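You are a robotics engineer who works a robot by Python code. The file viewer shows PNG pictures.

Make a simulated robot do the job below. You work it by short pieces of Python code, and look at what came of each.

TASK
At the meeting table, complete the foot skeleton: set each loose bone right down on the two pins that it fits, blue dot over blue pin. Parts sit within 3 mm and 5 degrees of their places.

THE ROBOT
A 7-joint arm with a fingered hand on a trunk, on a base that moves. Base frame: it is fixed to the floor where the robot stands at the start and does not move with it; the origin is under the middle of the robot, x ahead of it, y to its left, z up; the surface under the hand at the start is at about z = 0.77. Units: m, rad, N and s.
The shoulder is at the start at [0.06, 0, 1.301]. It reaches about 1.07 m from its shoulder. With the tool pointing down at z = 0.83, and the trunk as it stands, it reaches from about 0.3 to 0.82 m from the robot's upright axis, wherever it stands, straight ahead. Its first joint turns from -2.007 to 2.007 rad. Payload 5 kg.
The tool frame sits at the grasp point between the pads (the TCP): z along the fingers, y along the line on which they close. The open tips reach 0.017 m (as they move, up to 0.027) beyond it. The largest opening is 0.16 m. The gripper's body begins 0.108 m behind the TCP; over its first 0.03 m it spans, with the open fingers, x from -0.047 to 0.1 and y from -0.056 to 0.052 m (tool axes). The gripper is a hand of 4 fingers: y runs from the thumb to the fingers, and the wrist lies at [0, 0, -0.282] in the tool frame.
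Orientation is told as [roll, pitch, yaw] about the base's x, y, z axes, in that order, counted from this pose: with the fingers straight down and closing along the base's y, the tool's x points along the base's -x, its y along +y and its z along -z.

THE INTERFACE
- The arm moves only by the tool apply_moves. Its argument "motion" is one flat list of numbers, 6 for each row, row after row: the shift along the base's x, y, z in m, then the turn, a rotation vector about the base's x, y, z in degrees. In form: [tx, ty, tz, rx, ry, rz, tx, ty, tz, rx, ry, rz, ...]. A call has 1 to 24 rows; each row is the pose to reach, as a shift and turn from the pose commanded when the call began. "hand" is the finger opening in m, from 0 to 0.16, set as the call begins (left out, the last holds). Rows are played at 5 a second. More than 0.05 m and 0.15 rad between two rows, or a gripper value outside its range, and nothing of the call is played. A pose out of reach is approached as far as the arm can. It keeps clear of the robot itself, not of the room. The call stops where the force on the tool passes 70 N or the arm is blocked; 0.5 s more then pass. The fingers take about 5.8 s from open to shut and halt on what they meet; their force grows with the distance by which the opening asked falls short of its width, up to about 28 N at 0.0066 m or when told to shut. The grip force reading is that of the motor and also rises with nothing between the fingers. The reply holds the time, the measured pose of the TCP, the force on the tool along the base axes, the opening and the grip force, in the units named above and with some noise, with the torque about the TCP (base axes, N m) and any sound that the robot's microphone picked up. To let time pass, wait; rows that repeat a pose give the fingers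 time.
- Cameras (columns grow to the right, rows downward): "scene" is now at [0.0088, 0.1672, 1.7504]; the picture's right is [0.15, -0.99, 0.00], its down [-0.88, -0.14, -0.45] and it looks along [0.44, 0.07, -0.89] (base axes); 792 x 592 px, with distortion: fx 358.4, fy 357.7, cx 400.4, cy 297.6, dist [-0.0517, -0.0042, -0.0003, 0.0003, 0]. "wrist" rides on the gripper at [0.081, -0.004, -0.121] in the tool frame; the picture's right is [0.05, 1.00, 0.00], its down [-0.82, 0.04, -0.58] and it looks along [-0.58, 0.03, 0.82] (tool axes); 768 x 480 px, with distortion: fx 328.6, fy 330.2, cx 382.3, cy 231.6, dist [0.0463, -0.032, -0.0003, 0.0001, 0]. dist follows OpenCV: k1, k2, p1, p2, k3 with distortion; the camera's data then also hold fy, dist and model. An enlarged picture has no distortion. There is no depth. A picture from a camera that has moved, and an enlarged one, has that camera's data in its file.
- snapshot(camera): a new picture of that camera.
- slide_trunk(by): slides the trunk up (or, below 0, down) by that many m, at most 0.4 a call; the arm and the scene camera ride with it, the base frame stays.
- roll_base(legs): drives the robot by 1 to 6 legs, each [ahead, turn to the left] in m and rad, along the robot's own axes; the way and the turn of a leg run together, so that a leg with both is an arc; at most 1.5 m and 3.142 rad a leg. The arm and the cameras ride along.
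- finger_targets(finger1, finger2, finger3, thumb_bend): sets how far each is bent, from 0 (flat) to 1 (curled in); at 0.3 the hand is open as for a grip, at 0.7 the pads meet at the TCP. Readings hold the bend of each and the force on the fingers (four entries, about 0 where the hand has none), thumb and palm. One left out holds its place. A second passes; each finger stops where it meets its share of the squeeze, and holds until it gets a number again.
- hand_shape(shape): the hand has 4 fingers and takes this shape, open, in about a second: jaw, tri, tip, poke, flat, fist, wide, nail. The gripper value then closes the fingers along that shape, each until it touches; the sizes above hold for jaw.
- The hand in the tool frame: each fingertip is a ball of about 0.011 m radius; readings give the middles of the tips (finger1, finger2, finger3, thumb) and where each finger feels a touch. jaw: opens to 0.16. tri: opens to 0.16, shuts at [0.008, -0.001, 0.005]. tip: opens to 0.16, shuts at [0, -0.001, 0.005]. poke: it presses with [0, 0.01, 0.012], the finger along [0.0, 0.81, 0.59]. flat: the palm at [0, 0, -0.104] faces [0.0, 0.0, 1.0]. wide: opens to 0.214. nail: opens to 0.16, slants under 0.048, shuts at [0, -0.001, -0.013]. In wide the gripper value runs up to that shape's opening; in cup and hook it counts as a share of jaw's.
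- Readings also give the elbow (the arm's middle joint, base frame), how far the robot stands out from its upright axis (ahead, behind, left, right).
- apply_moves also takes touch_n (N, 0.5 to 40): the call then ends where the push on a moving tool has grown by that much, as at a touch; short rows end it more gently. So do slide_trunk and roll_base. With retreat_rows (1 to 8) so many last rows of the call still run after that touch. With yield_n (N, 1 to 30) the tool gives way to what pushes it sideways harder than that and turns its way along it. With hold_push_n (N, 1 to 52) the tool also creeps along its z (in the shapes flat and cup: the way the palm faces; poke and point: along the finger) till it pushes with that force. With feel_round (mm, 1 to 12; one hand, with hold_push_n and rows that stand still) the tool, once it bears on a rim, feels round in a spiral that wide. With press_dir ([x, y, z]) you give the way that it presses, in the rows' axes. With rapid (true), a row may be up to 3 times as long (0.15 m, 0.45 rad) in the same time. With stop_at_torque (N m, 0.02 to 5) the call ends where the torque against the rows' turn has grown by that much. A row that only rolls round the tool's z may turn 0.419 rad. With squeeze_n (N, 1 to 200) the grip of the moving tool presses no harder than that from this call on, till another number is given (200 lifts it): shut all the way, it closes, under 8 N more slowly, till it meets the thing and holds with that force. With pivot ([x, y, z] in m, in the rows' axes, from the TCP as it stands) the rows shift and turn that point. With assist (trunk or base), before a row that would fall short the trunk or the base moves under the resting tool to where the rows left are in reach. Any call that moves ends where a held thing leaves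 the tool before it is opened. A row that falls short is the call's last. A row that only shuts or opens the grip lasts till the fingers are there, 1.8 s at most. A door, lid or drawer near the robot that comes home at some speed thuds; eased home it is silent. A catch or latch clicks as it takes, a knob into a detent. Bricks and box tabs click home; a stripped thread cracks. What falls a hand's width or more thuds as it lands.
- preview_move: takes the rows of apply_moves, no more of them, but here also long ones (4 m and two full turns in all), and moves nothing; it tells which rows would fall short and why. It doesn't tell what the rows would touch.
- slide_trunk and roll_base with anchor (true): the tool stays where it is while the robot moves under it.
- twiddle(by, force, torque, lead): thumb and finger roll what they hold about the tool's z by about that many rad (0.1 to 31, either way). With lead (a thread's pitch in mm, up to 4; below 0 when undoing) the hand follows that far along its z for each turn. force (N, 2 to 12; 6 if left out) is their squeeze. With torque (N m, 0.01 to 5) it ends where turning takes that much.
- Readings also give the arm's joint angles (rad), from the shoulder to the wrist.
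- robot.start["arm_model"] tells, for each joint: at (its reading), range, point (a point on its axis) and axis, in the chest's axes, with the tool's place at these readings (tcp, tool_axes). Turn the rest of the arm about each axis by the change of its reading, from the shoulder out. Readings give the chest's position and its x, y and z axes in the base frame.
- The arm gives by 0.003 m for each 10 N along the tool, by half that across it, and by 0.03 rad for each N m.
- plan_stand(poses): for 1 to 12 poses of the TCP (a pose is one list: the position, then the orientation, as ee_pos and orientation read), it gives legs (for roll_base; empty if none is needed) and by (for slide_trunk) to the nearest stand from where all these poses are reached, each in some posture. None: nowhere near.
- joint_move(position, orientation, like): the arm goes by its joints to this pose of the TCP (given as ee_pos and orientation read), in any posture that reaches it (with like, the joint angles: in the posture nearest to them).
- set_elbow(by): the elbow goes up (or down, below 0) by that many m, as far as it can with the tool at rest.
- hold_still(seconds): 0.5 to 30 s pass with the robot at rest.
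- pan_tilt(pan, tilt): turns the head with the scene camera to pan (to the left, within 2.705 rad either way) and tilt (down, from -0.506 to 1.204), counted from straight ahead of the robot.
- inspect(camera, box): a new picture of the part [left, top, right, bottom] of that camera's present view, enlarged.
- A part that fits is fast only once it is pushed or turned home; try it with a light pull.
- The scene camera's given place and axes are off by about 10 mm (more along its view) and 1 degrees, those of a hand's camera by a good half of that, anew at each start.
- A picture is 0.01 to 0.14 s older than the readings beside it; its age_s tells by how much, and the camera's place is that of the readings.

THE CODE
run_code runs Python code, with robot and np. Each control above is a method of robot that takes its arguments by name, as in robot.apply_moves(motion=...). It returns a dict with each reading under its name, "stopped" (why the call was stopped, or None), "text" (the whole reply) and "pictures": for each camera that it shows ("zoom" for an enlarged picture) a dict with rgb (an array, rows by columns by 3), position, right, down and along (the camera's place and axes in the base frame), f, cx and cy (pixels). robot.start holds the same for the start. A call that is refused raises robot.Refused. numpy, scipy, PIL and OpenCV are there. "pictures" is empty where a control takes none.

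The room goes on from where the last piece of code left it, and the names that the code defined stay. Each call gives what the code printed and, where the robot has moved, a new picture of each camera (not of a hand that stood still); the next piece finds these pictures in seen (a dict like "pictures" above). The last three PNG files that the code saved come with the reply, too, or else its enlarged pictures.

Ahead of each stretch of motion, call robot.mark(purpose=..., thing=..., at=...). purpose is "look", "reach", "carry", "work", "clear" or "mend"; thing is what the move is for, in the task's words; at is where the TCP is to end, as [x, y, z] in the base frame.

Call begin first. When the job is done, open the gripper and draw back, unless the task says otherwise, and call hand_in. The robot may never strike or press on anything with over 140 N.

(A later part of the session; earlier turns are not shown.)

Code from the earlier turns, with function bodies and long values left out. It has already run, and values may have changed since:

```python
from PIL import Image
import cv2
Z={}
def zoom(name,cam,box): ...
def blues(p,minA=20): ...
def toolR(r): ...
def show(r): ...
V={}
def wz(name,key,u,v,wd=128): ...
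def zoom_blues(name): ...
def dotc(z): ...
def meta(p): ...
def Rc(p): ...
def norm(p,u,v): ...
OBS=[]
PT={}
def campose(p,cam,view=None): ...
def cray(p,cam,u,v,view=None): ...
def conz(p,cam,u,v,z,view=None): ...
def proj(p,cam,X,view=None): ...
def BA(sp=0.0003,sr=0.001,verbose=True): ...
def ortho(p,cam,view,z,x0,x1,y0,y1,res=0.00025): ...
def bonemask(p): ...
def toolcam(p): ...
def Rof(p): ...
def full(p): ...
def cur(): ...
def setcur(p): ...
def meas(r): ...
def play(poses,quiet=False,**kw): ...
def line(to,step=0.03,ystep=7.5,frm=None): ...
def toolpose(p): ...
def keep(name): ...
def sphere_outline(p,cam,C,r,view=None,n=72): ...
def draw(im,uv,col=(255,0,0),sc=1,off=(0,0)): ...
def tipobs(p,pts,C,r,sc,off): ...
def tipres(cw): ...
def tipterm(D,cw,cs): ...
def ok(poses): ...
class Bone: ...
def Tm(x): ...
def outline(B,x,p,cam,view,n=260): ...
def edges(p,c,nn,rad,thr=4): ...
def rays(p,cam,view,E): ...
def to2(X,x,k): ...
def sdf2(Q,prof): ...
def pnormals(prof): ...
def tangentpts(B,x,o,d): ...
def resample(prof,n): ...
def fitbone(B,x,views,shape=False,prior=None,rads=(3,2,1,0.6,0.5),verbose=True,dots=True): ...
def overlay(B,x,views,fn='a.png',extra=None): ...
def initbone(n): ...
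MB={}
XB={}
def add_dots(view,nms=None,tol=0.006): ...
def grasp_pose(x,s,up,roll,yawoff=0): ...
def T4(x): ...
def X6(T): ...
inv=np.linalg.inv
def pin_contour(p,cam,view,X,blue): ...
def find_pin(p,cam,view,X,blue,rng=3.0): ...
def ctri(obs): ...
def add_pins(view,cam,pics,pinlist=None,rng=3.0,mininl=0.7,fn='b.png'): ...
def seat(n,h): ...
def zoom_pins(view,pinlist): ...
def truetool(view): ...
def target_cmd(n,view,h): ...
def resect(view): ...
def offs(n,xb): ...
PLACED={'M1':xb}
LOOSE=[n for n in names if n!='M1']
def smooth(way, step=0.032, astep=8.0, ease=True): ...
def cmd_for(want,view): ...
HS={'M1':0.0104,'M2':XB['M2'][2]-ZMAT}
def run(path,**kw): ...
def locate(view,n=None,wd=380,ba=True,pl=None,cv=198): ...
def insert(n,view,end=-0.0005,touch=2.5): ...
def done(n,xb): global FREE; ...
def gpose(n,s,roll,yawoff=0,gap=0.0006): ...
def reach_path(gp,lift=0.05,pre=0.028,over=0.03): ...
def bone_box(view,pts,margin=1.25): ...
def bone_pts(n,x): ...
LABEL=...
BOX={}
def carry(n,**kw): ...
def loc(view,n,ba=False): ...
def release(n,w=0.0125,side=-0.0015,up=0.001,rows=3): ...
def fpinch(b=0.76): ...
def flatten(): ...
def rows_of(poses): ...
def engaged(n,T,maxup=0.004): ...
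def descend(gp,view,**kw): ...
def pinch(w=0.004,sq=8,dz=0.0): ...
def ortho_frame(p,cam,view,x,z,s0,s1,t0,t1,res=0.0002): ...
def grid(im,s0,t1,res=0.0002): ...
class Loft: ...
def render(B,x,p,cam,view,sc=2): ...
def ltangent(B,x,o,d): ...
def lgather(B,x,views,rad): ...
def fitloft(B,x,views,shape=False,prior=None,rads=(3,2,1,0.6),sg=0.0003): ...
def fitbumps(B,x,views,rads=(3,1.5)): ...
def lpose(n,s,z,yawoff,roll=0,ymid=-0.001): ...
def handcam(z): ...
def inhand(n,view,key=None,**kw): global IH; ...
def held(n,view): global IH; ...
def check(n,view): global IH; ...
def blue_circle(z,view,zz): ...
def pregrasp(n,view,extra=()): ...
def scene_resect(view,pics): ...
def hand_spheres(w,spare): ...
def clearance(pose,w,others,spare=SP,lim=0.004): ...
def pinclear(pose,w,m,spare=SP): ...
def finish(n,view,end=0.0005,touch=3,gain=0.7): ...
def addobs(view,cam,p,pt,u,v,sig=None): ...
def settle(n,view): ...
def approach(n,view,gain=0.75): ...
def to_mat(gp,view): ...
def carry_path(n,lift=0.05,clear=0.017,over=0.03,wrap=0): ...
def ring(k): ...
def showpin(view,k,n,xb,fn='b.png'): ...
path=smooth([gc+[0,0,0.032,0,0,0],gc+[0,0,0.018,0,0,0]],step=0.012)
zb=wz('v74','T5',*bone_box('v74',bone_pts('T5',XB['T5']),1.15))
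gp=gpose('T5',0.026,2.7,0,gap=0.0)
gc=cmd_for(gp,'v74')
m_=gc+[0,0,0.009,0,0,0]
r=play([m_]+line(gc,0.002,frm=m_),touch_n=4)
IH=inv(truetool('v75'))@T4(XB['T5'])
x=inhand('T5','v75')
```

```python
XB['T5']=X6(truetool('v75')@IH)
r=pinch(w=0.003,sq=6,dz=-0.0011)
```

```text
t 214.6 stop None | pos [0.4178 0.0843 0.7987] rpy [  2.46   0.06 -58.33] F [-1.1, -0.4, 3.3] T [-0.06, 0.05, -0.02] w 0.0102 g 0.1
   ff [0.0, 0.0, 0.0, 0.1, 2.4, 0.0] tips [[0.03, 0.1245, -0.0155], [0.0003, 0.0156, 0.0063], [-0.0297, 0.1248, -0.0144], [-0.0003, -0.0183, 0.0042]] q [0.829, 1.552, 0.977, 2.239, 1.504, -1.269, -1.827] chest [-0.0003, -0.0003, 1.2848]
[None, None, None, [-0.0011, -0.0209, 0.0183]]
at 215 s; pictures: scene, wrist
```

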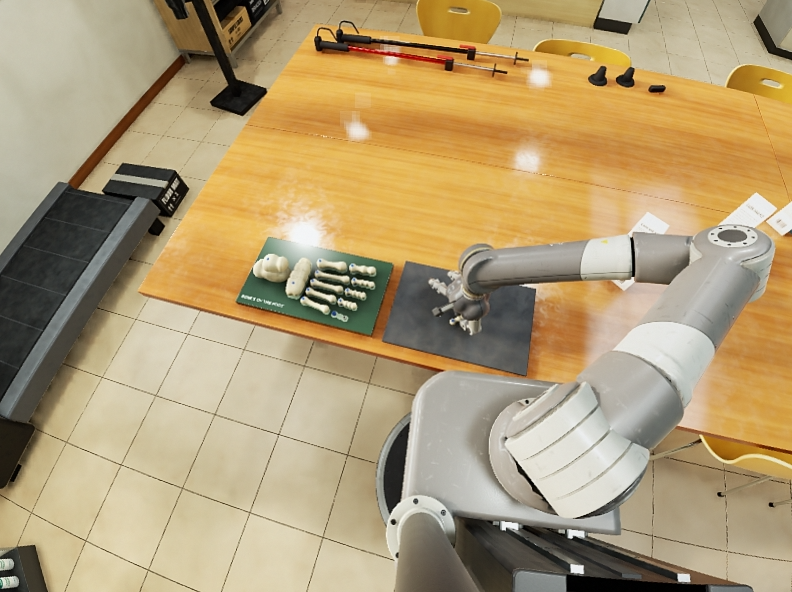

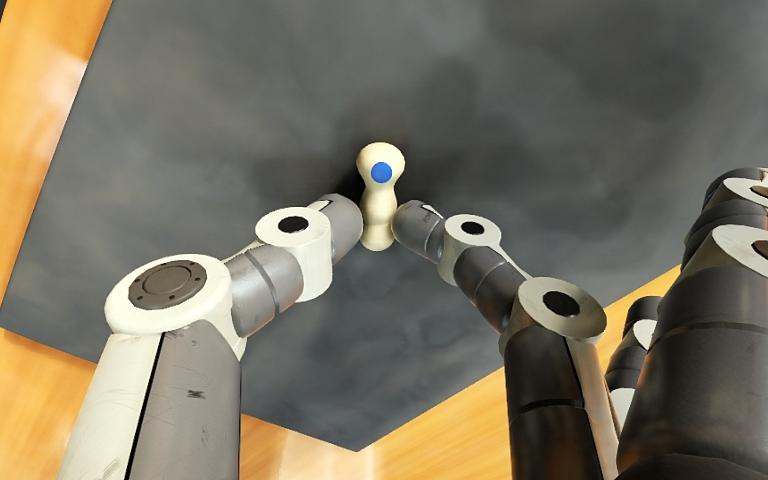

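```python
keep('v76');rr=V['v76']['r'];print({k:rr[k] for k in ('time_s','finger forces','touch','gripper_width','grasp_force','fingertips','ft_force') if k in rr})
wz('v76','T5',*BOX['T5']);x=inhand('T5','v76')
```

```text
v76 tool by cam [  0.418    0.0836   0.7996 -58.2896   2.5453   0.0807] cmd [  0.4182   0.0844   0.7978 -58.3271   2.4637   0.0573] scene [0.0086 0.1672 1.7344]
{'time_s': 214.6, 'finger forces': [0.0, 0.0, 0.0, 0.1, 2.4, 0.0], 'touch': [None, None, None, [-0.0011, -0.0209, 0.0183]], 'gripper_width': 0.0102, 'grasp_force': 0.1, 'fingertips': [[0.03, 0.1245, -0.0155], [0.0003, 0.0156, 0.0063], [-0.0297, 0.1248, -0.0144], [-0.0003, -0.0183, 0.0042]], 'ft_force': [-1.1, -0.4, 3.3]}
pose [-0.0252 -0.0005 -0.0123 -0.0415 -2.6129 -0.1713] sd [0.18 0.05 0.43 0.16 0.8  0.37] k 0.995 hd 9.30 mad 0.036 n 217 dots 1 ends -8.0 43.3
at 215 s; pictures: a.png
```

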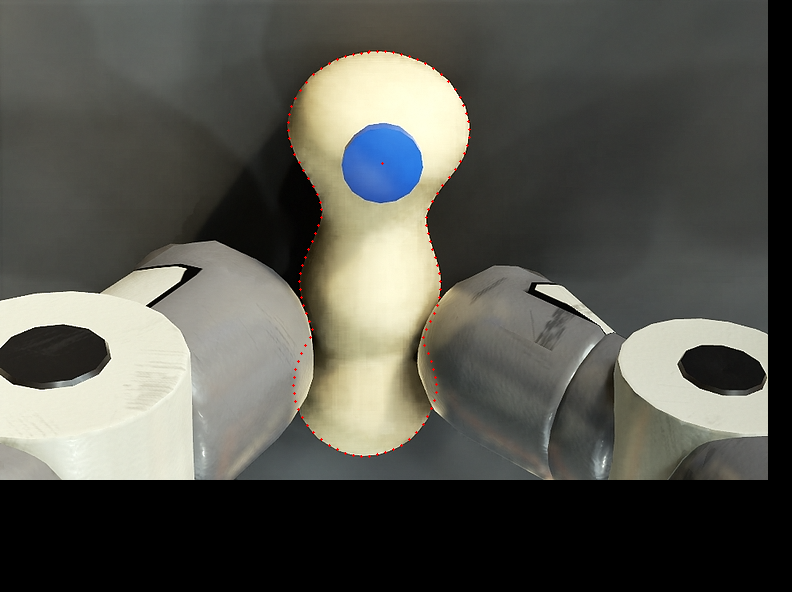

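```python
r=pinch(w=0.003,sq=8);print(r['text'][:600])
```

```text
t 215.3 stop None | pos [0.4191 0.0848 0.7975] rpy [  2.46   0.06 -58.33] F [-0.4, 0.0, 2.3] T [-0.03, 0.05, 0.04] w 0.0064 g 4.1
   ff [0.0, 4.5, 0.0, 0.0, 5.5, 0.0] tips [[0.0299, 0.118, -0.009], [0.0002, 0.0121, 0.0052], [-0.0301, 0.1181, -0.0093], [0.0001, -0.0163, 0.004]] q [0.829, 1.553, 0.977, 2.239, 1.503, -1.269, -1.827] chest [-0.0002, -0.0003, 1.2847]
[None, [-0.0017, 0.0039, 0.0084], None, [-0.0019, -0.0094, 0.0112]]
time_s: 215.3
ee_pos: [0.4191, 0.0848, 0.7975]
orientation: [0.043, 0.001, -1.018]
ft_force: [-0.4, 0.0, 2.3]
mean force: [-0.6, -0.46, 2.69]
ft_torque: [-0.03, 0.05, 0.04]
gripper_width: 0.0064
grasp_force: 4.1
shape: tip
bend: [0.08, 0.69, 0.08, 0.68]
finger forces: [0.0, 4.5, 0.0, 0.0, 5.5, 0.0]
fingertips: [[0.0299, 0.118, -0.009], [0.0002, 0.0121, 0.0052], [-0.0301, 0.1181, -0.0093], [0.0001, -0.0163, 0.004]]
touch: [-, [-0.0017, 0.0039, 0.0084], -, [-0.0019, -0.0094, 0.0112]]
joint angles: [0.829, 1.553, 0.977, 2.239, 1.503, -1.269, -1.827]
elbow: [0.3447, -0.2609, 1.2702]
joints allow a
at 215 s; pictures: scene, wrist
```

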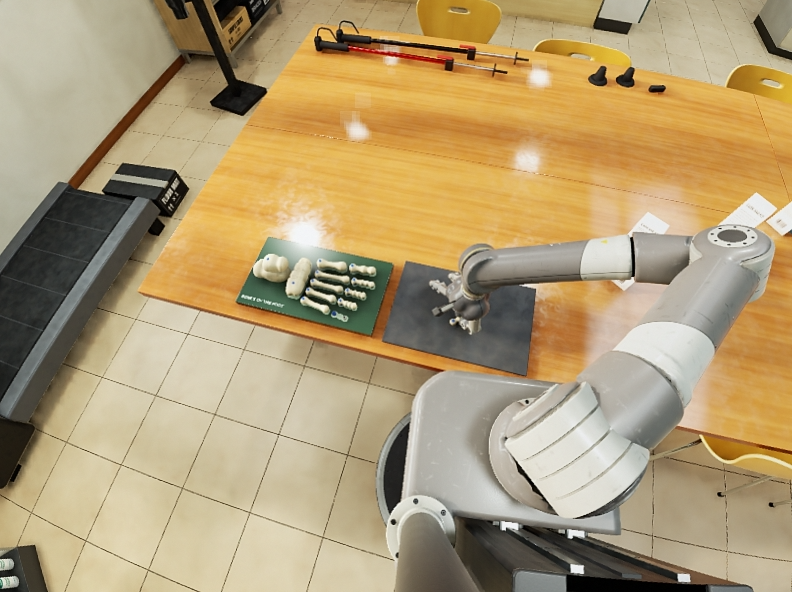

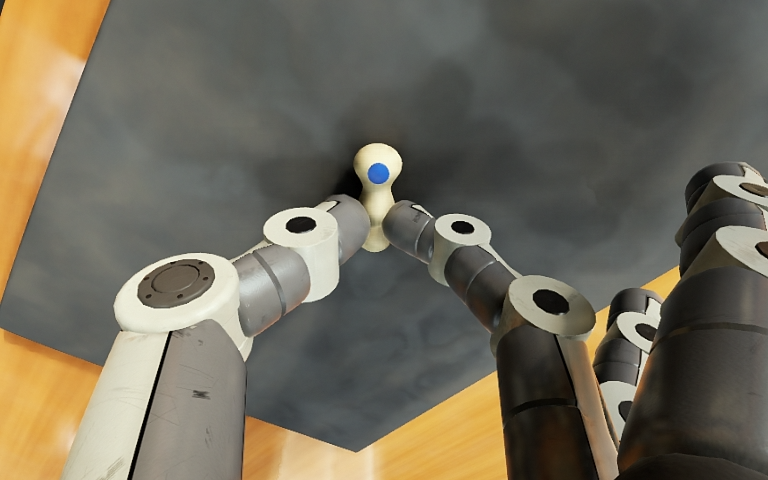

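```python
held('T5','v77')
LOOSE.remove('T5')
hv=X6(T4(seat('T5',HS['T5']))@inv(IH))
robot.mark(purpose='carry',thing=LABEL['T5'],at=hv[:3].tolist())
c=cur();r=play([c+[0,0,d_,0,0,0] for d_ in (0.003,0.008,0.013)]);print(r.get('touch'))
```

```text
v77 tool by cam [  0.4178   0.0844   0.7988 -58.2446   2.5416   0.0628] cmd [  0.4182   0.0844   0.7978 -58.3271   2.4637   0.0573] scene [0.0087 0.1672 1.7343]
pose [-0.0249 -0.0016 -0.0119  0.343  -2.6114 -0.081 ] sd [0.18 0.05 0.42 0.25 0.81 0.37] k 0.995 hd 9.30 mad 0.026 n 160 dots 1 ends -8.0 43.3
moved in grasp [-0.4816 -0.9223 -0.4938  0.4535 -0.0746  0.0393]
t 216.4 stop None | pos [0.4196 0.0838 0.8109] rpy [  2.52   0.06 -58.33] F [-0.1, -0.7, 0.6] T [0.0, -0.02, 0.0] w 0.0071 g 3.9
   ff [0.1, 2.7, 0.1, 0.1, 2.7, 0.0] tips [[0.0296, 0.1078, -0.0019], [0.0002, 0.0121, 0.0052], [-0.0296, 0.1071, -0.0024], [0.0001, -0.0163, 0.004]] q [0.831, 1.522, 0.993, 2.258, 1.527, -1.265, -1.826] chest [-0.0001, -0.0003, 1.2848]
[None, [-0.0014, 0.005, 0.0092], None, [-0.0032, -0.0066, 0.0092]]
at 216 s; pictures: scene, wrist, a.png
```

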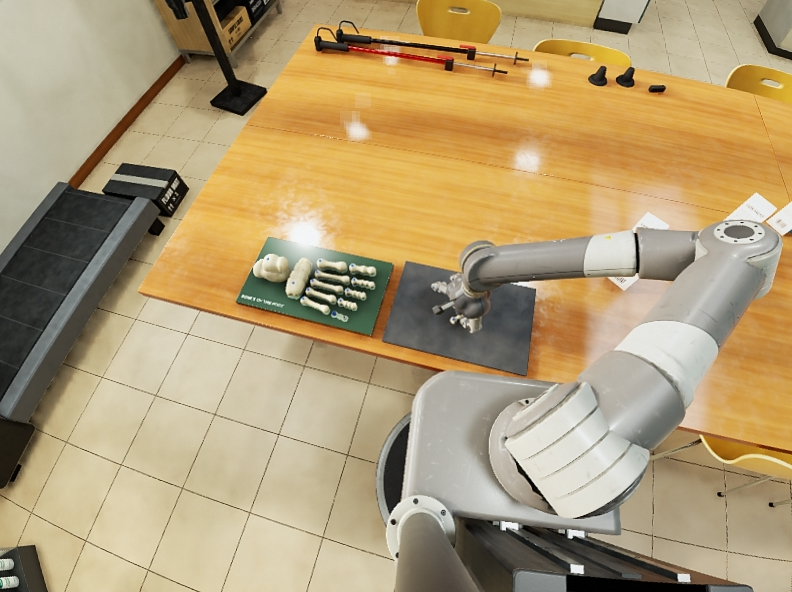

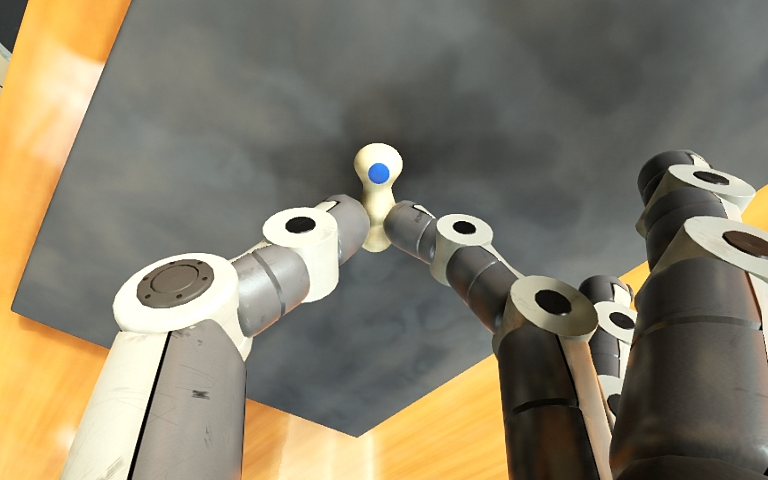

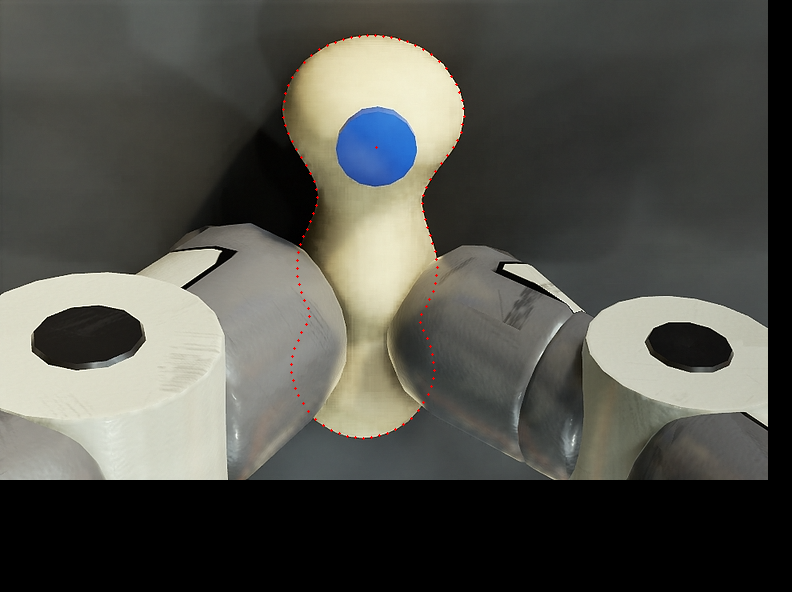

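```python
x0=X6(IH);keep('v78');wz('v78','T5',*BOX['T5']);x=inhand('T5','v78');d=x-x0;print(d)
assert np.abs(d[:3]).max()<0.0007 and np.abs(d[3:]).max()<3
r=carry('T5',lift=0.03,over=0.02);print(r.get('touch'))
```

```text
v78 tool by cam [  0.4179   0.0842   0.8115 -58.3268   2.7301   0.0483] cmd [  0.4182   0.0844   0.8108 -58.3271   2.4637   0.0573] scene [0.0088 0.1672 1.7344]
pose [-0.0249 -0.0014 -0.0122  0.3732 -2.3494 -0.5103] sd [0.17 0.05 0.38 0.23 0.81 0.36] k 0.995 hd 9.30 mad 0.026 n 166 dots 1 ends -8.0 43.3
[ 0.0001  0.0002 -0.0003  0.0302  0.262  -0.4293]
15 rows; hover [   0.3787    0.4157    0.8337 -106.4635    2.3461    0.5251] IH [-0.0249 -0.0014 -0.0122  0.3732 -2.3494 -0.5103]
t 219.8 stop None | pos [0.3799 0.4156 0.8334] rpy [   2.64    0.29 -106.34] F [-0.5, -0.3, -0.2] T [-0.02, 0.0, -0.02] w 0.004 g 3.5
   ff [0.1, 3.2, 0.0, 0.0, 2.9, 0.0] tips [[0.0291, 0.1055, -0.0004], [-0.0002, 0.0122, 0.0072], [-0.0299, 0.1063, -0.0001], [0.0, -0.0151, 0.0037]] q [-0.08, 1.548, 1.14, 1.803, 1.836, -1.381, -0.55] chest [0.001, 0.0003, 1.2875]
[None, [-0.0025, 0.0047, 0.01], None, [-0.0023, -0.0059, 0.0085]]
at 220 s; pictures: scene, wrist, a.png
```

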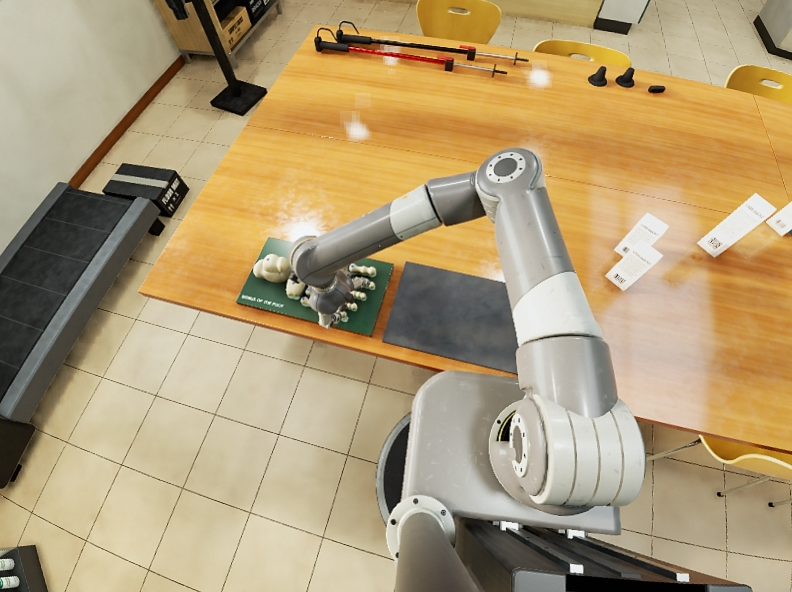

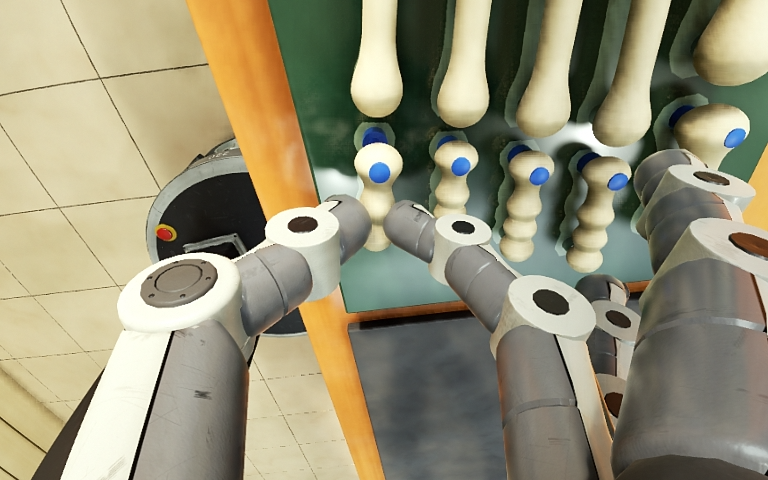

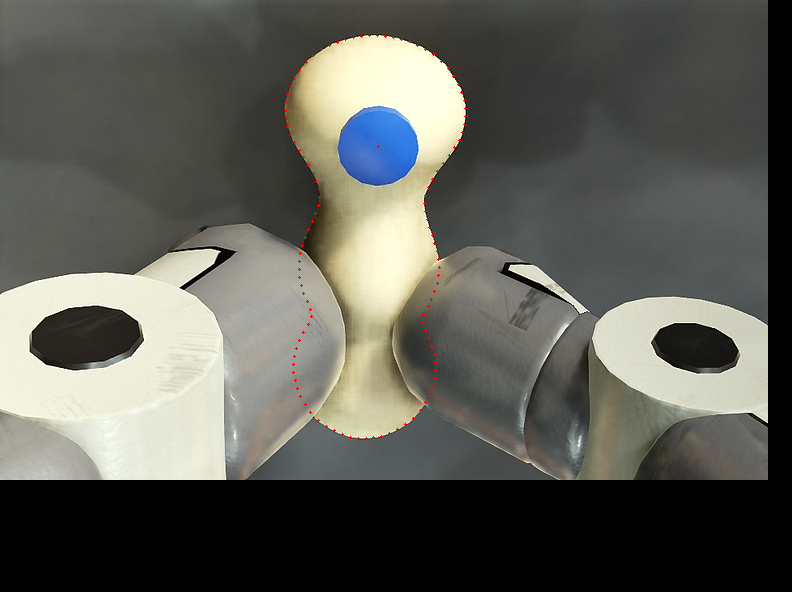

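```python
xb,T=loc('v79','T5',True);showpin('v79','b_T5','T5',xb)
for up_ in (0,0.001,0.002,0.003):
    st=X6(T4(seat('T5',0.007+up_))@inv(IH));print(up_,clearance(st,0.006,PLACED,spare=[(0.1055,-0.0004)]),clearance(st,0.014,PLACED,spare=[]))
```

```text
v79 tool by cam [   0.3798    0.4157    0.8328 -106.3648    2.7393    0.3831] cmd [   0.3787    0.4157    0.8337 -106.4635    2.3461    0.5251] scene [0.009  0.1677 1.7366]
   p_T3 area ratio 1.22
   p_T4 area ratio 1.17
   p_T2 area ratio 1.26
   p_T1 area ratio 1.22
chi2 423.1 dof 778
w [ 1.6791 -0.7284  5.8199 15.7438  1.3641  0.359 ] +- [0.1458 0.3447 0.4885 0.5673 0.5884 0.5171]
s [-14.9632   1.5251  14.8049 -10.5829  -7.4701  27.0666] +- [1.8948 2.2829 0.8608 2.5317 2.1907 1.477 ]
pose [-0.0248 -0.0013 -0.0129  0.4858 -2.9064 -0.5847] sd [0.16 0.05 0.38 0.23 0.81 0.36] k 0.995 hd 9.30 mad 0.025 n 181 dots 1 ends -8.0 43.3
T5 over collars (along,across,up) blue [ 0.24  0.83 22.33] steel [ 0.24  0.92 22.48] yaw,roll,pitch [ 0.15 -0.18 -0.24]
0 {('f1@105', 'M2'): -0.8, ('f1@105', 'T2'): 3.7} {('finger', 'T4'): 1.6}
0.001 {('f1@105', 'M2'): 0.1} {('finger', 'T4'): 2.2}
0.002 {('f1@105', 'M2'): 1.0} {('finger', 'T4'): 2.8}
0.003 {('f1@105', 'M2'): 1.9} {('finger', 'T4'): 3.5}
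at 220 s; pictures: a.png, b.png
```

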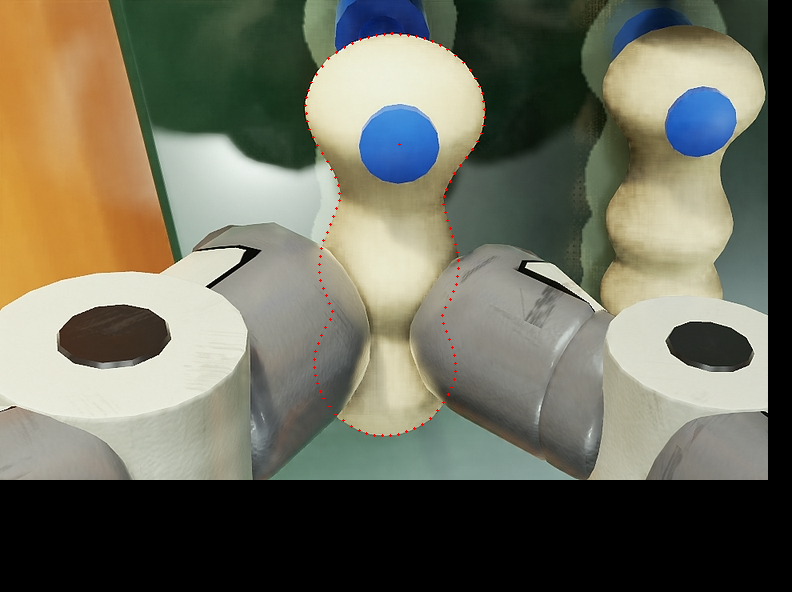

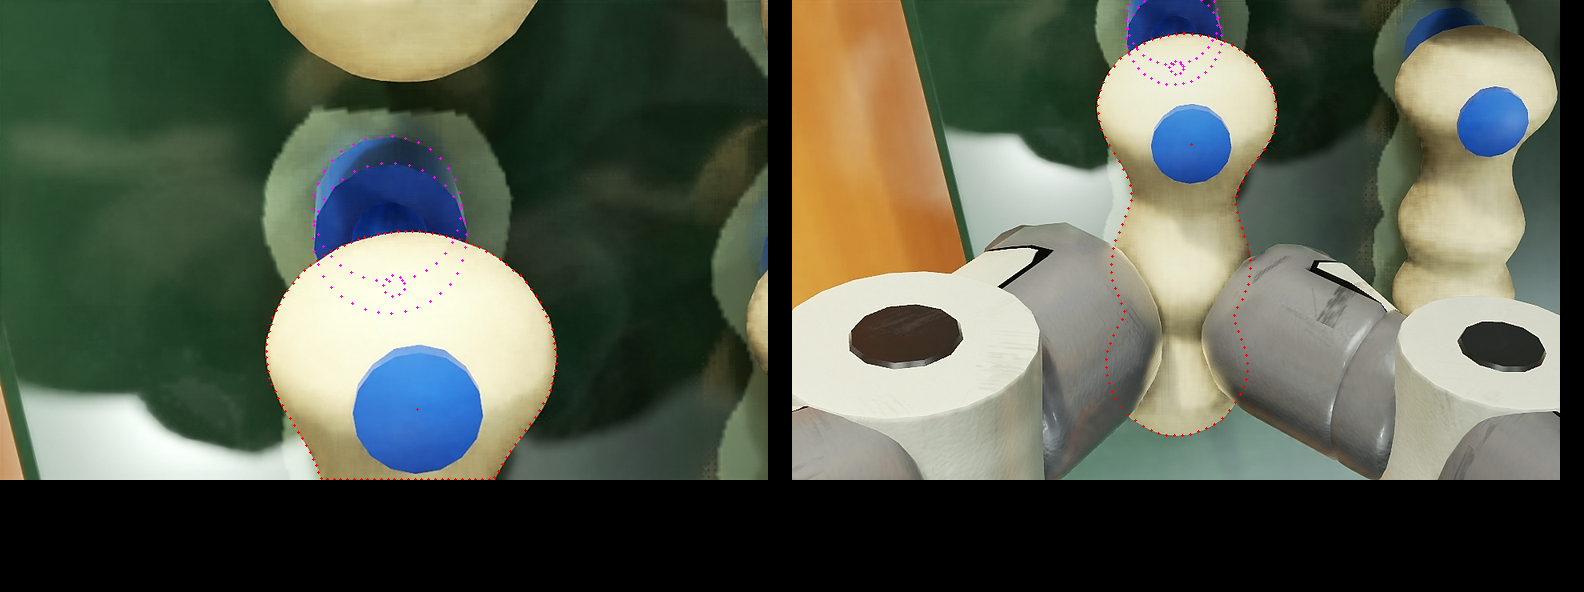

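```python
t1=target_cmd('T5','v79',HS['T5']+0.0112);c=cur();t1[:2]=c[:2]+(t1[:2]-c[:2])*0.8;print(t1)
r=play([(t1+c)/2,t1],touch_n=2.5);print(r.get('touch'))
```

```text
[   0.378     0.416     0.8294 -106.6153    2.5241    0.771 ]
t 220.7 stop None | pos [0.3793 0.4159 0.8295] rpy [   2.98    0.63 -106.57] F [0.1, 0.6, 0.7] T [0.0, 0.03, 0.01] w 0.0041 g 3.7
   ff [0.0, 3.2, 0.0, 0.0, 3.0, 0.0] tips [[0.0309, 0.1064, -0.0023], [-0.0002, 0.0122, 0.0072], [-0.0317, 0.1067, -0.0015], [0.0, -0.0151, 0.0037]] q [-0.084, 1.55, 1.133, 1.805, 1.822, -1.374, -0.538] chest [0.0009, 0.0003, 1.2875]
[None, [-0.0012, 0.0053, 0.0099], None, [-0.0022, -0.0061, 0.0089]]
at 221 s; pictures: scene, wrist
```

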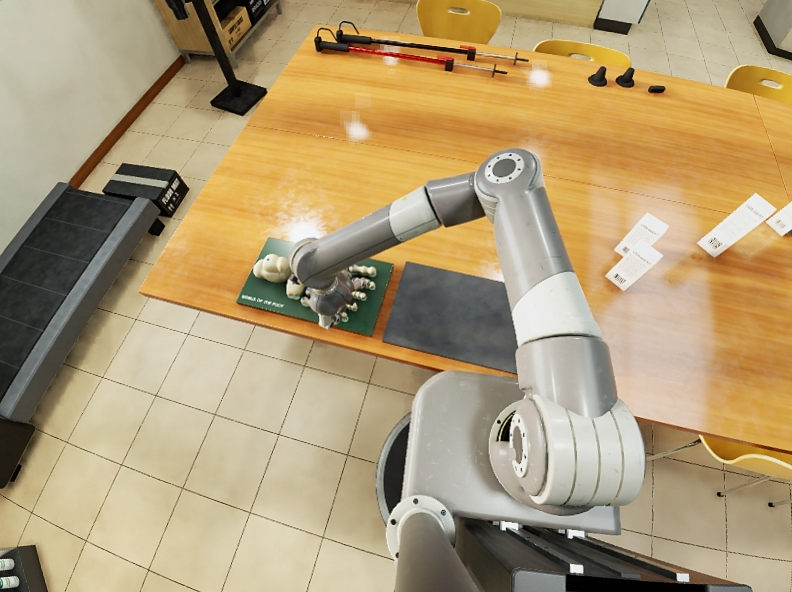

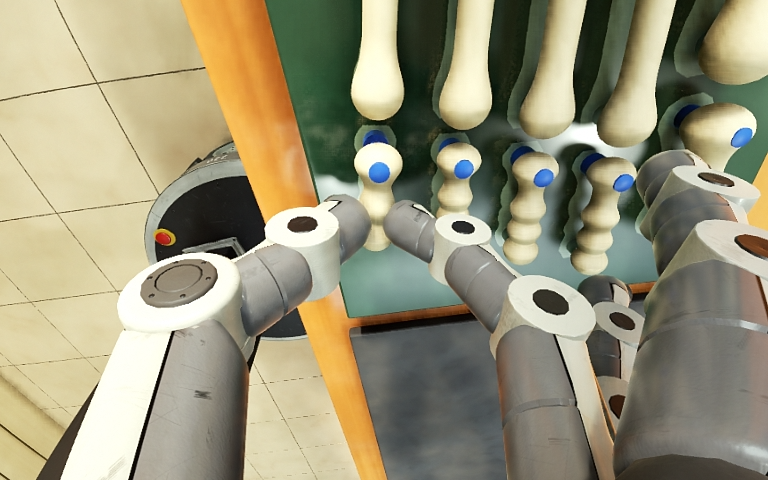

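```python
xb,T=loc('v80','T5')
assert np.abs(T[:2,3]).max()<0.0013
r=finish('T5','v80',end=0.002);print(r.get('touch'))
```

```text
v80 tool by cam [   0.3788    0.4157    0.8317 -106.6248    3.0296    0.6322] cmd [   0.378     0.416     0.8294 -106.6153    2.5241    0.771 ] scene [0.0088 0.1676 1.7366]
   p_T3 area ratio 1.24
   p_T4 area ratio 1.2
   p_T2 area ratio 1.28
resect [-0.4   0.13 -1.35  0.68  0.92 -1.2 ] res [0.4 1.6 2.3]
pose [-0.0247 -0.0014 -0.0131  0.498  -2.6349 -0.6826] sd [0.16 0.05 0.38 0.23 0.81 0.37] k 0.995 hd 9.30 mad 0.034 n 179 dots 1 ends -8.0 43.3
T5 over collars (along,across,up) blue [ 0.02 -0.21 19.77] steel [ 0.02 -0.28 19.8 ] yaw,roll,pitch [-0.12  0.34 -0.05]
t 222.2 stop None | pos [0.3778 0.4158 0.8191] rpy [   2.98    0.4  -106.63] F [-0.3, 0.3, 0.0] T [0.0, 0.04, -0.02] w 0.0041 g 3.7
   ff [0.0, 3.1, 0.0, 0.0, 3.1, 0.1] tips [[0.0309, 0.1064, -0.0023], [-0.0002, 0.0122, 0.0072], [-0.0317, 0.1067, -0.0015], [0.0, -0.0151, 0.0037]] q [-0.091, 1.566, 1.119, 1.791, 1.805, -1.36, -0.543] chest [0.0009, 0.0003, 1.2875]
[None, [-0.0017, 0.0054, 0.0101], None, [-0.0015, -0.0058, 0.0099]]
at 222 s; pictures: scene, wrist, a.png
```

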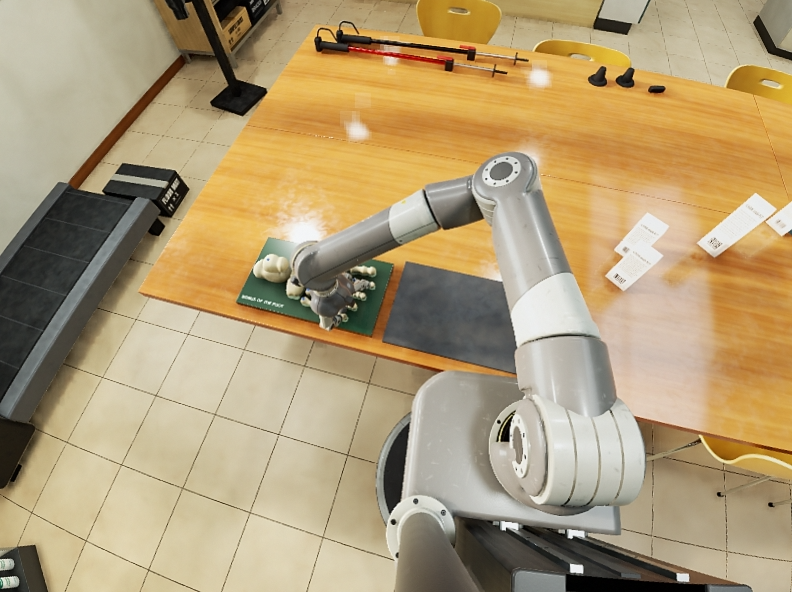

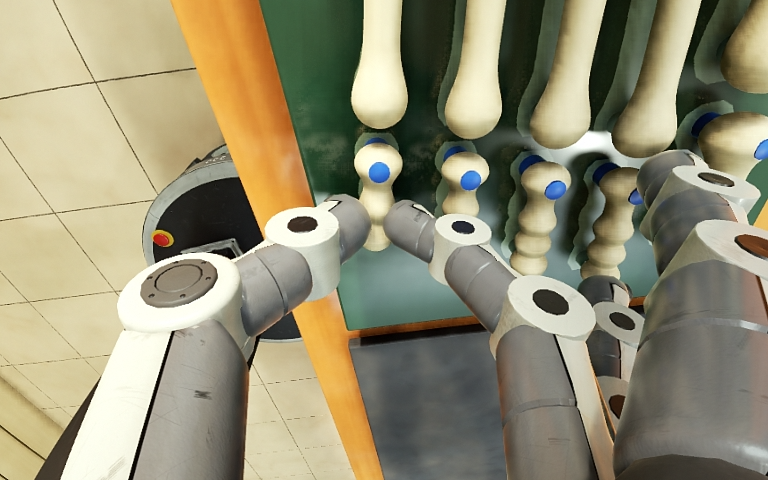

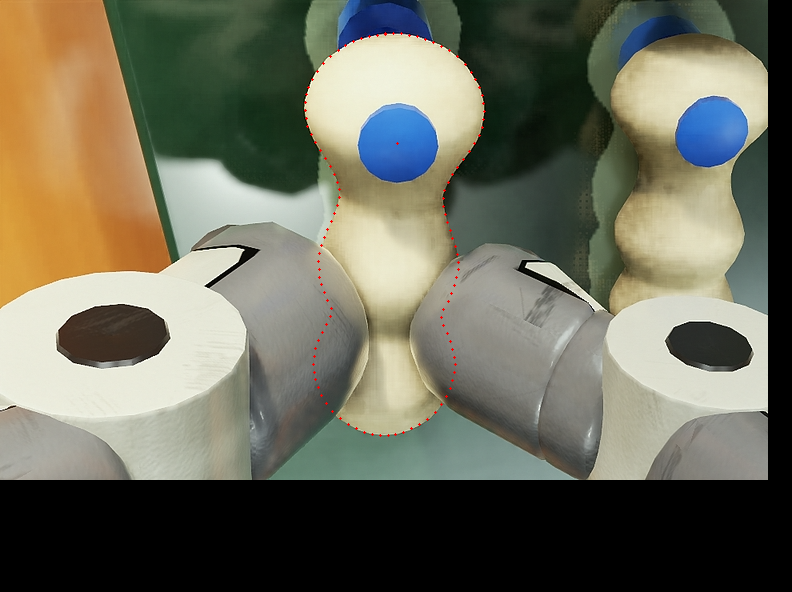

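```python
xb,T=loc('v81','T5');showpin('v81','b_T5','T5',xb)
if engaged('T5',T): r=release('T5',w=0.015,side=0,up=0,rows=1)
```

```text
v81 tool by cam [   0.3781    0.4166    0.8183 -106.6446    3.0087    0.4159] cmd [   0.3782    0.416     0.8186 -106.5353    2.2867    0.8063] scene [0.0089 0.1676 1.7366]
   p_T3 area ratio 1.22
   p_T4 area ratio 1.18
   p_T2 area ratio 0.59
resect [ 0.35 -0.46  0.5  -0.76 -0.58  0.05] res [0.6 0.1]
pose [-0.0247 -0.0014 -0.0131  0.5561 -2.7047 -0.665 ] sd [0.18 0.05 0.42 0.22 0.81 0.38] k 0.995 hd 9.30 mad 0.028 n 182 dots 1 ends -8.0 43.3
T5 over collars (along,across,up) blue [-0.11  0.05  8.19] steel [-0.11  0.05  8.37] yaw,roll,pitch [-0.01  0.35 -0.31]
t 223.5 stop None | pos [0.3778 0.4158 0.8194] rpy [   2.98    0.4  -106.63] F [-0.2, 0.4, 0.2] T [0.01, 0.02, -0.04] w 0.014 g 0.0
   ff [0.1, 0.0, 0.0, 0.1, 0.1, 0.1] tips [[0.0305, 0.123, -0.0128], [0.0002, 0.0187, 0.008], [-0.0301, 0.1238, -0.0133], [-0.0001, -0.0196, 0.0046]] q [-0.091, 1.566, 1.119, 1.791, 1.803, -1.36, -0.541] chest [0.0009, 0.0003, 1.2875]
None
at 224 s; pictures: scene, wrist, a.png, b.png
```

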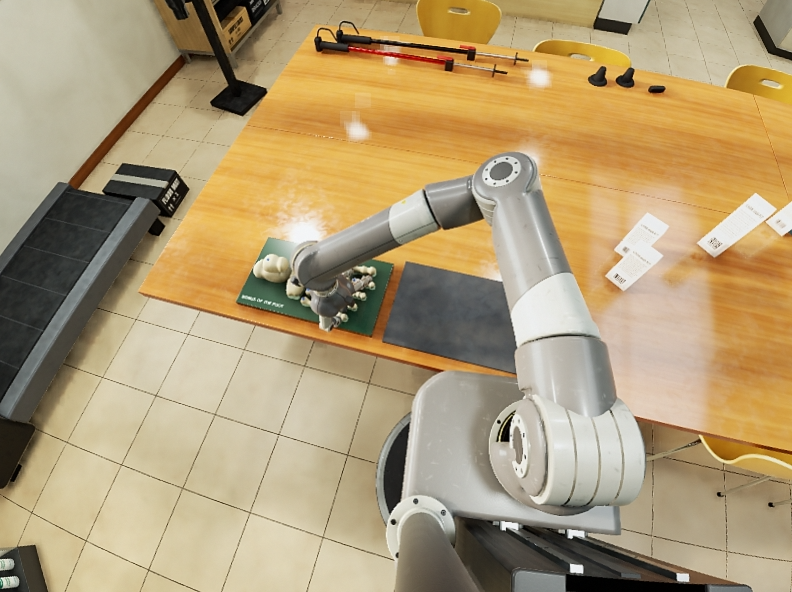

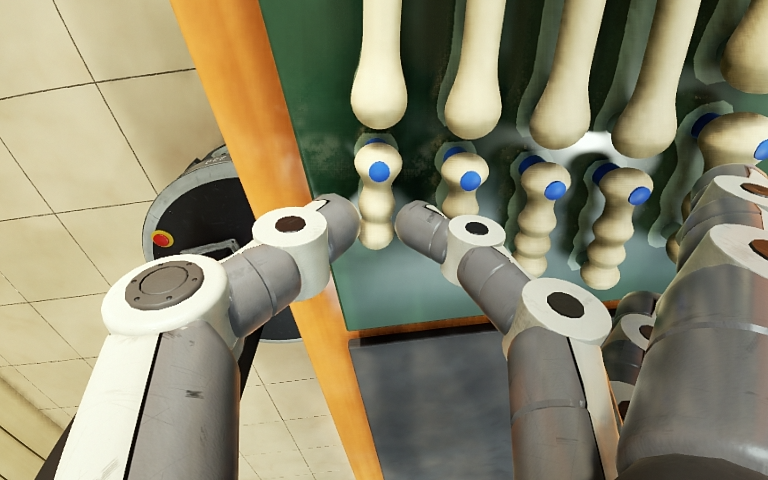

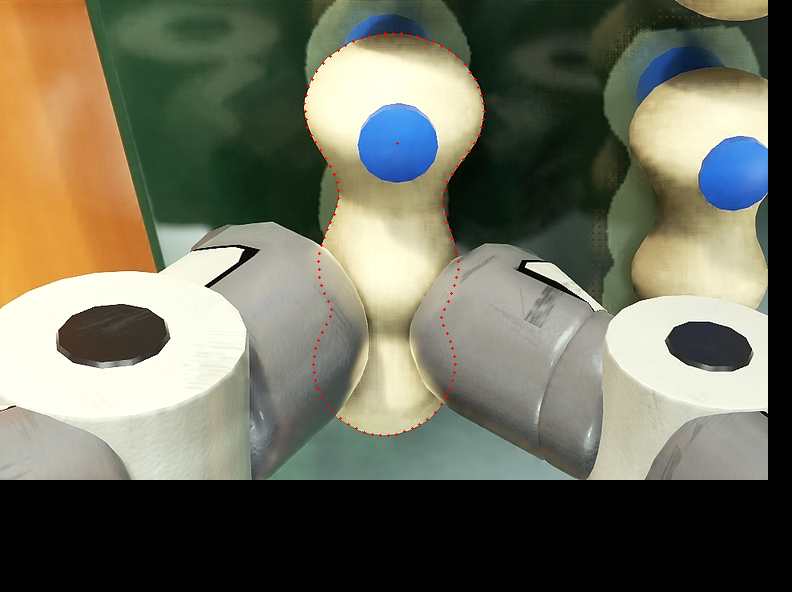

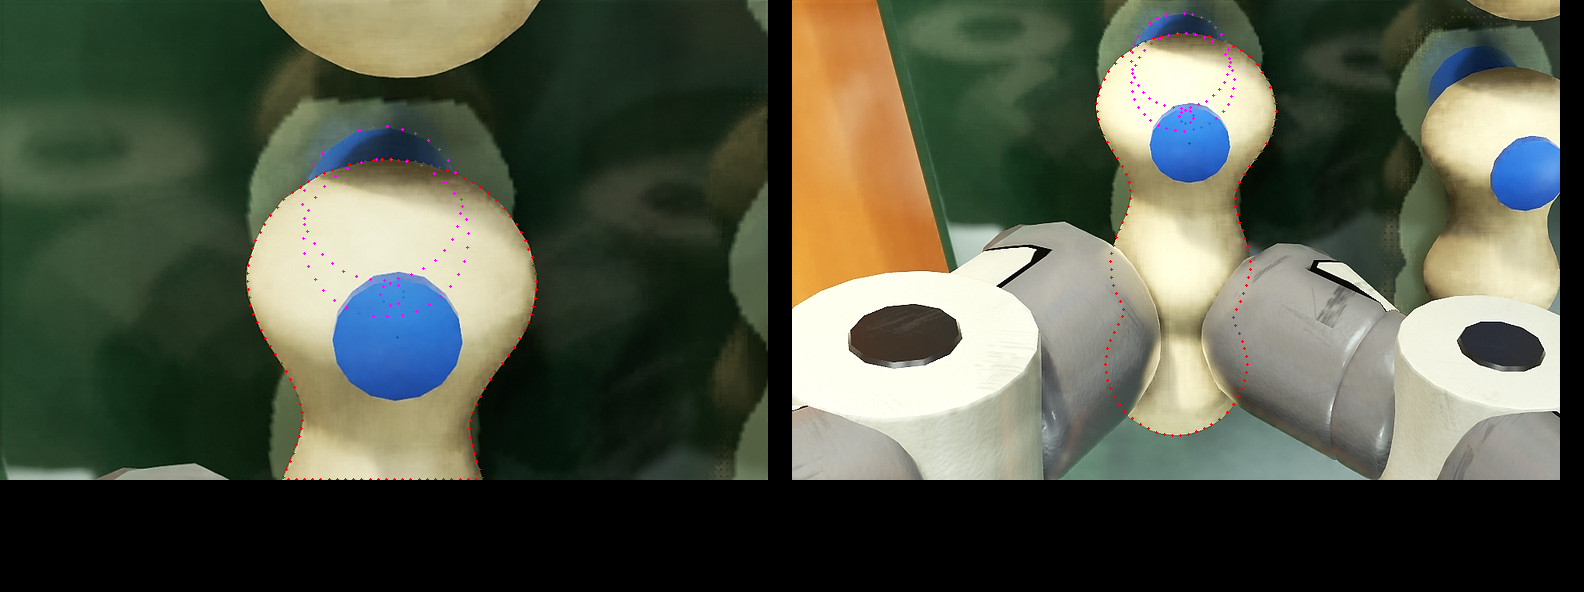

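```python
xb,T=loc('v82','T5');assert engaged('T5',T,0.0013);done('T5',xb);PT['p_T5']=(T4(xb)@[0,0,MB['T5'].hd,1])[:3]
c=cur();end=np.array([0.42,0.18,0.99,-90,0,0])
path=smooth([c+[0,0,0.085,0,0,0],end],step=0.035)
robot.mark(purpose='clear',thing='foot skeleton',at=end[:3].tolist())
r=run(path,hand=0.08)
```

```text
v82 tool by cam [   0.378     0.4167    0.8186 -106.6552    3.0303    0.4646] cmd [   0.3782    0.416     0.8186 -106.5353    2.2867    0.8063] scene [0.0088 0.1676 1.7366]
   p_T3 area ratio 1.23
   p_T4 area ratio 1.18
   p_T2 area ratio 1.27
resect [ 0.48 -0.42  0.15 -0.5  -0.47 -0.36] res [0.7 0.6 1.1]
pose [-0.0243 -0.0014 -0.0147  0.4212 -2.9632 -0.5672] sd [0.19 0.05 0.45 0.14 0.8  0.37] k 0.995 hd 9.30 mad 0.032 n 249 dots 1 ends -8.0 43.3
T5 over collars (along,across,up) blue [0.09 0.13 6.61] steel [0.09 0.02 6.7 ] yaw,roll,pitch [-0.17  0.1  -0.14]
t 226.4 stop None | pos [0.4201 0.1791 0.9912] rpy [  0.29  -0.29 -90.07] F [0.3, -0.9, -0.2] T [-0.01, 0.01, 0.01] w 0.0793 g 0.0
   ff [0.0, 0.0, 0.0, 0.0, 0.1, 0.0] tips [[0.0301, 0.125, -0.0154], [0.0003, 0.0498, 0.006], [-0.0307, 0.1241, -0.0158], [0.0007, -0.0518, 0.0034]] q [0.654, 1.302, 1.41, 2.267, 2.122, -1.524, -1.119] chest [0.0004, -0.0002, 1.2838]
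at 226 s; pictures: scene, wrist, a.png
```

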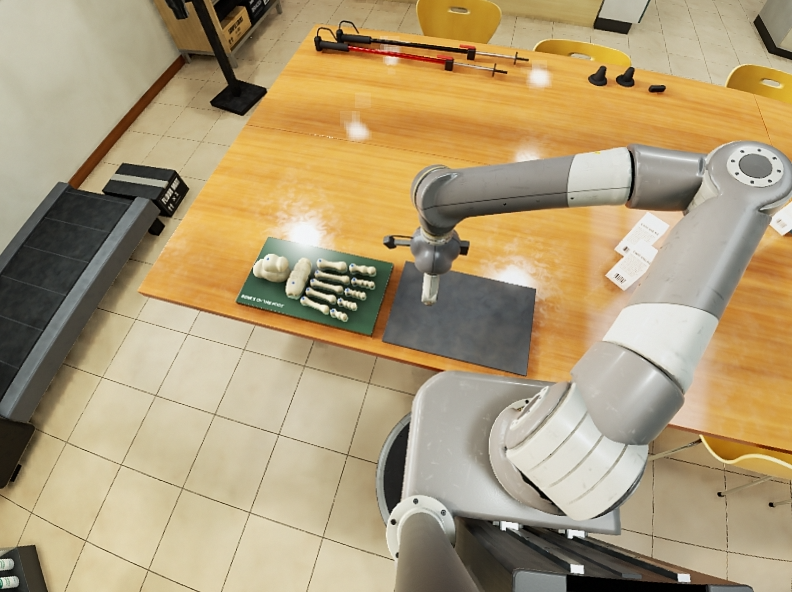

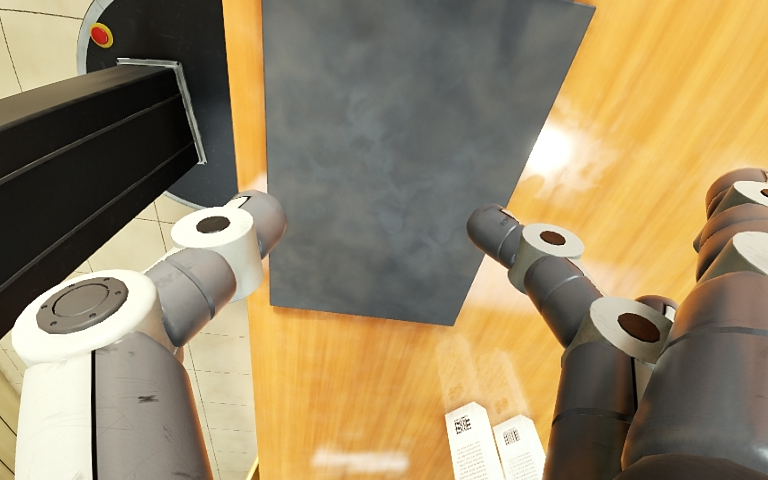

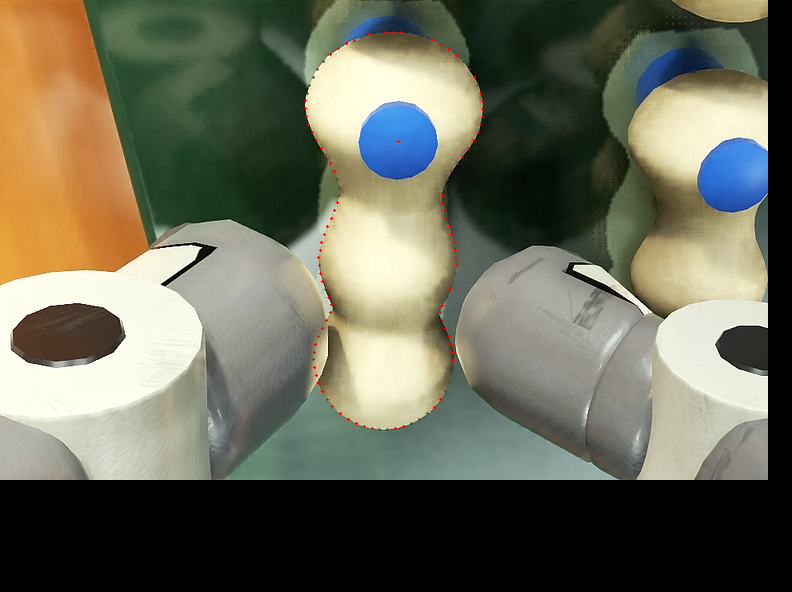

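```python
keep('v83')
z1=zoom('fin1','scene',[245,238,385,338])
z1=Z['fin1']
im=np.ascontiguousarray(z1['rgb']).copy()
Image.fromarray(cv2.resize(im,None,fx=1.6,fy=1.6,interpolation=cv2.INTER_CUBIC)).save('a.png')
ds=dotc(z1);E={}
for n_ in PLACED:
    uv=proj(z1,'s',PT['p_'+n_]) if 'p_'+n_ in PT else None
    if uv is None: print(n_,'no dot');continue
    d=min(ds,key=lambda d:np.hypot(d[0]-uv[0],d[1]-uv[1]));mm=np.linalg.norm(PT['p_'+n_]-np.array(z1['position']))/z1['f']*1e3
    E[n_]=(np.array(d[:2])-uv)*mm;print(n_,E[n_].round(1),d[2])
print('median',np.median(list(E.values()),axis=0))
```

```text
v83 tool by cam [  0.4207   0.1809   0.9904 -90.145    0.2517  -0.2141] cmd [  0.42   0.18   0.99 -90.     0.     0.  ] scene [0.0091 0.1678 1.7342]
M1 [-0.7 -0.3] 175
M2 [-0.3 -0.3] 174
M3 [-0.4 -0.3] 182
M4 [-0.3 -0.2] 190
M5 [-0.4  0. ] 198
mid [-0.2  0. ] 162
talus [-0.4  0.3] 163
T3 [-0.3 -0.1] 199
T4 [-0.4 -0.1] 205
T2 [-0.6 -0.4] 191
T1 [-0.3 -0.6] 176
T5 [-0.8 -0.5] 209
median [-0.381  -0.2102]
at 226 s; pictures: a.png
```

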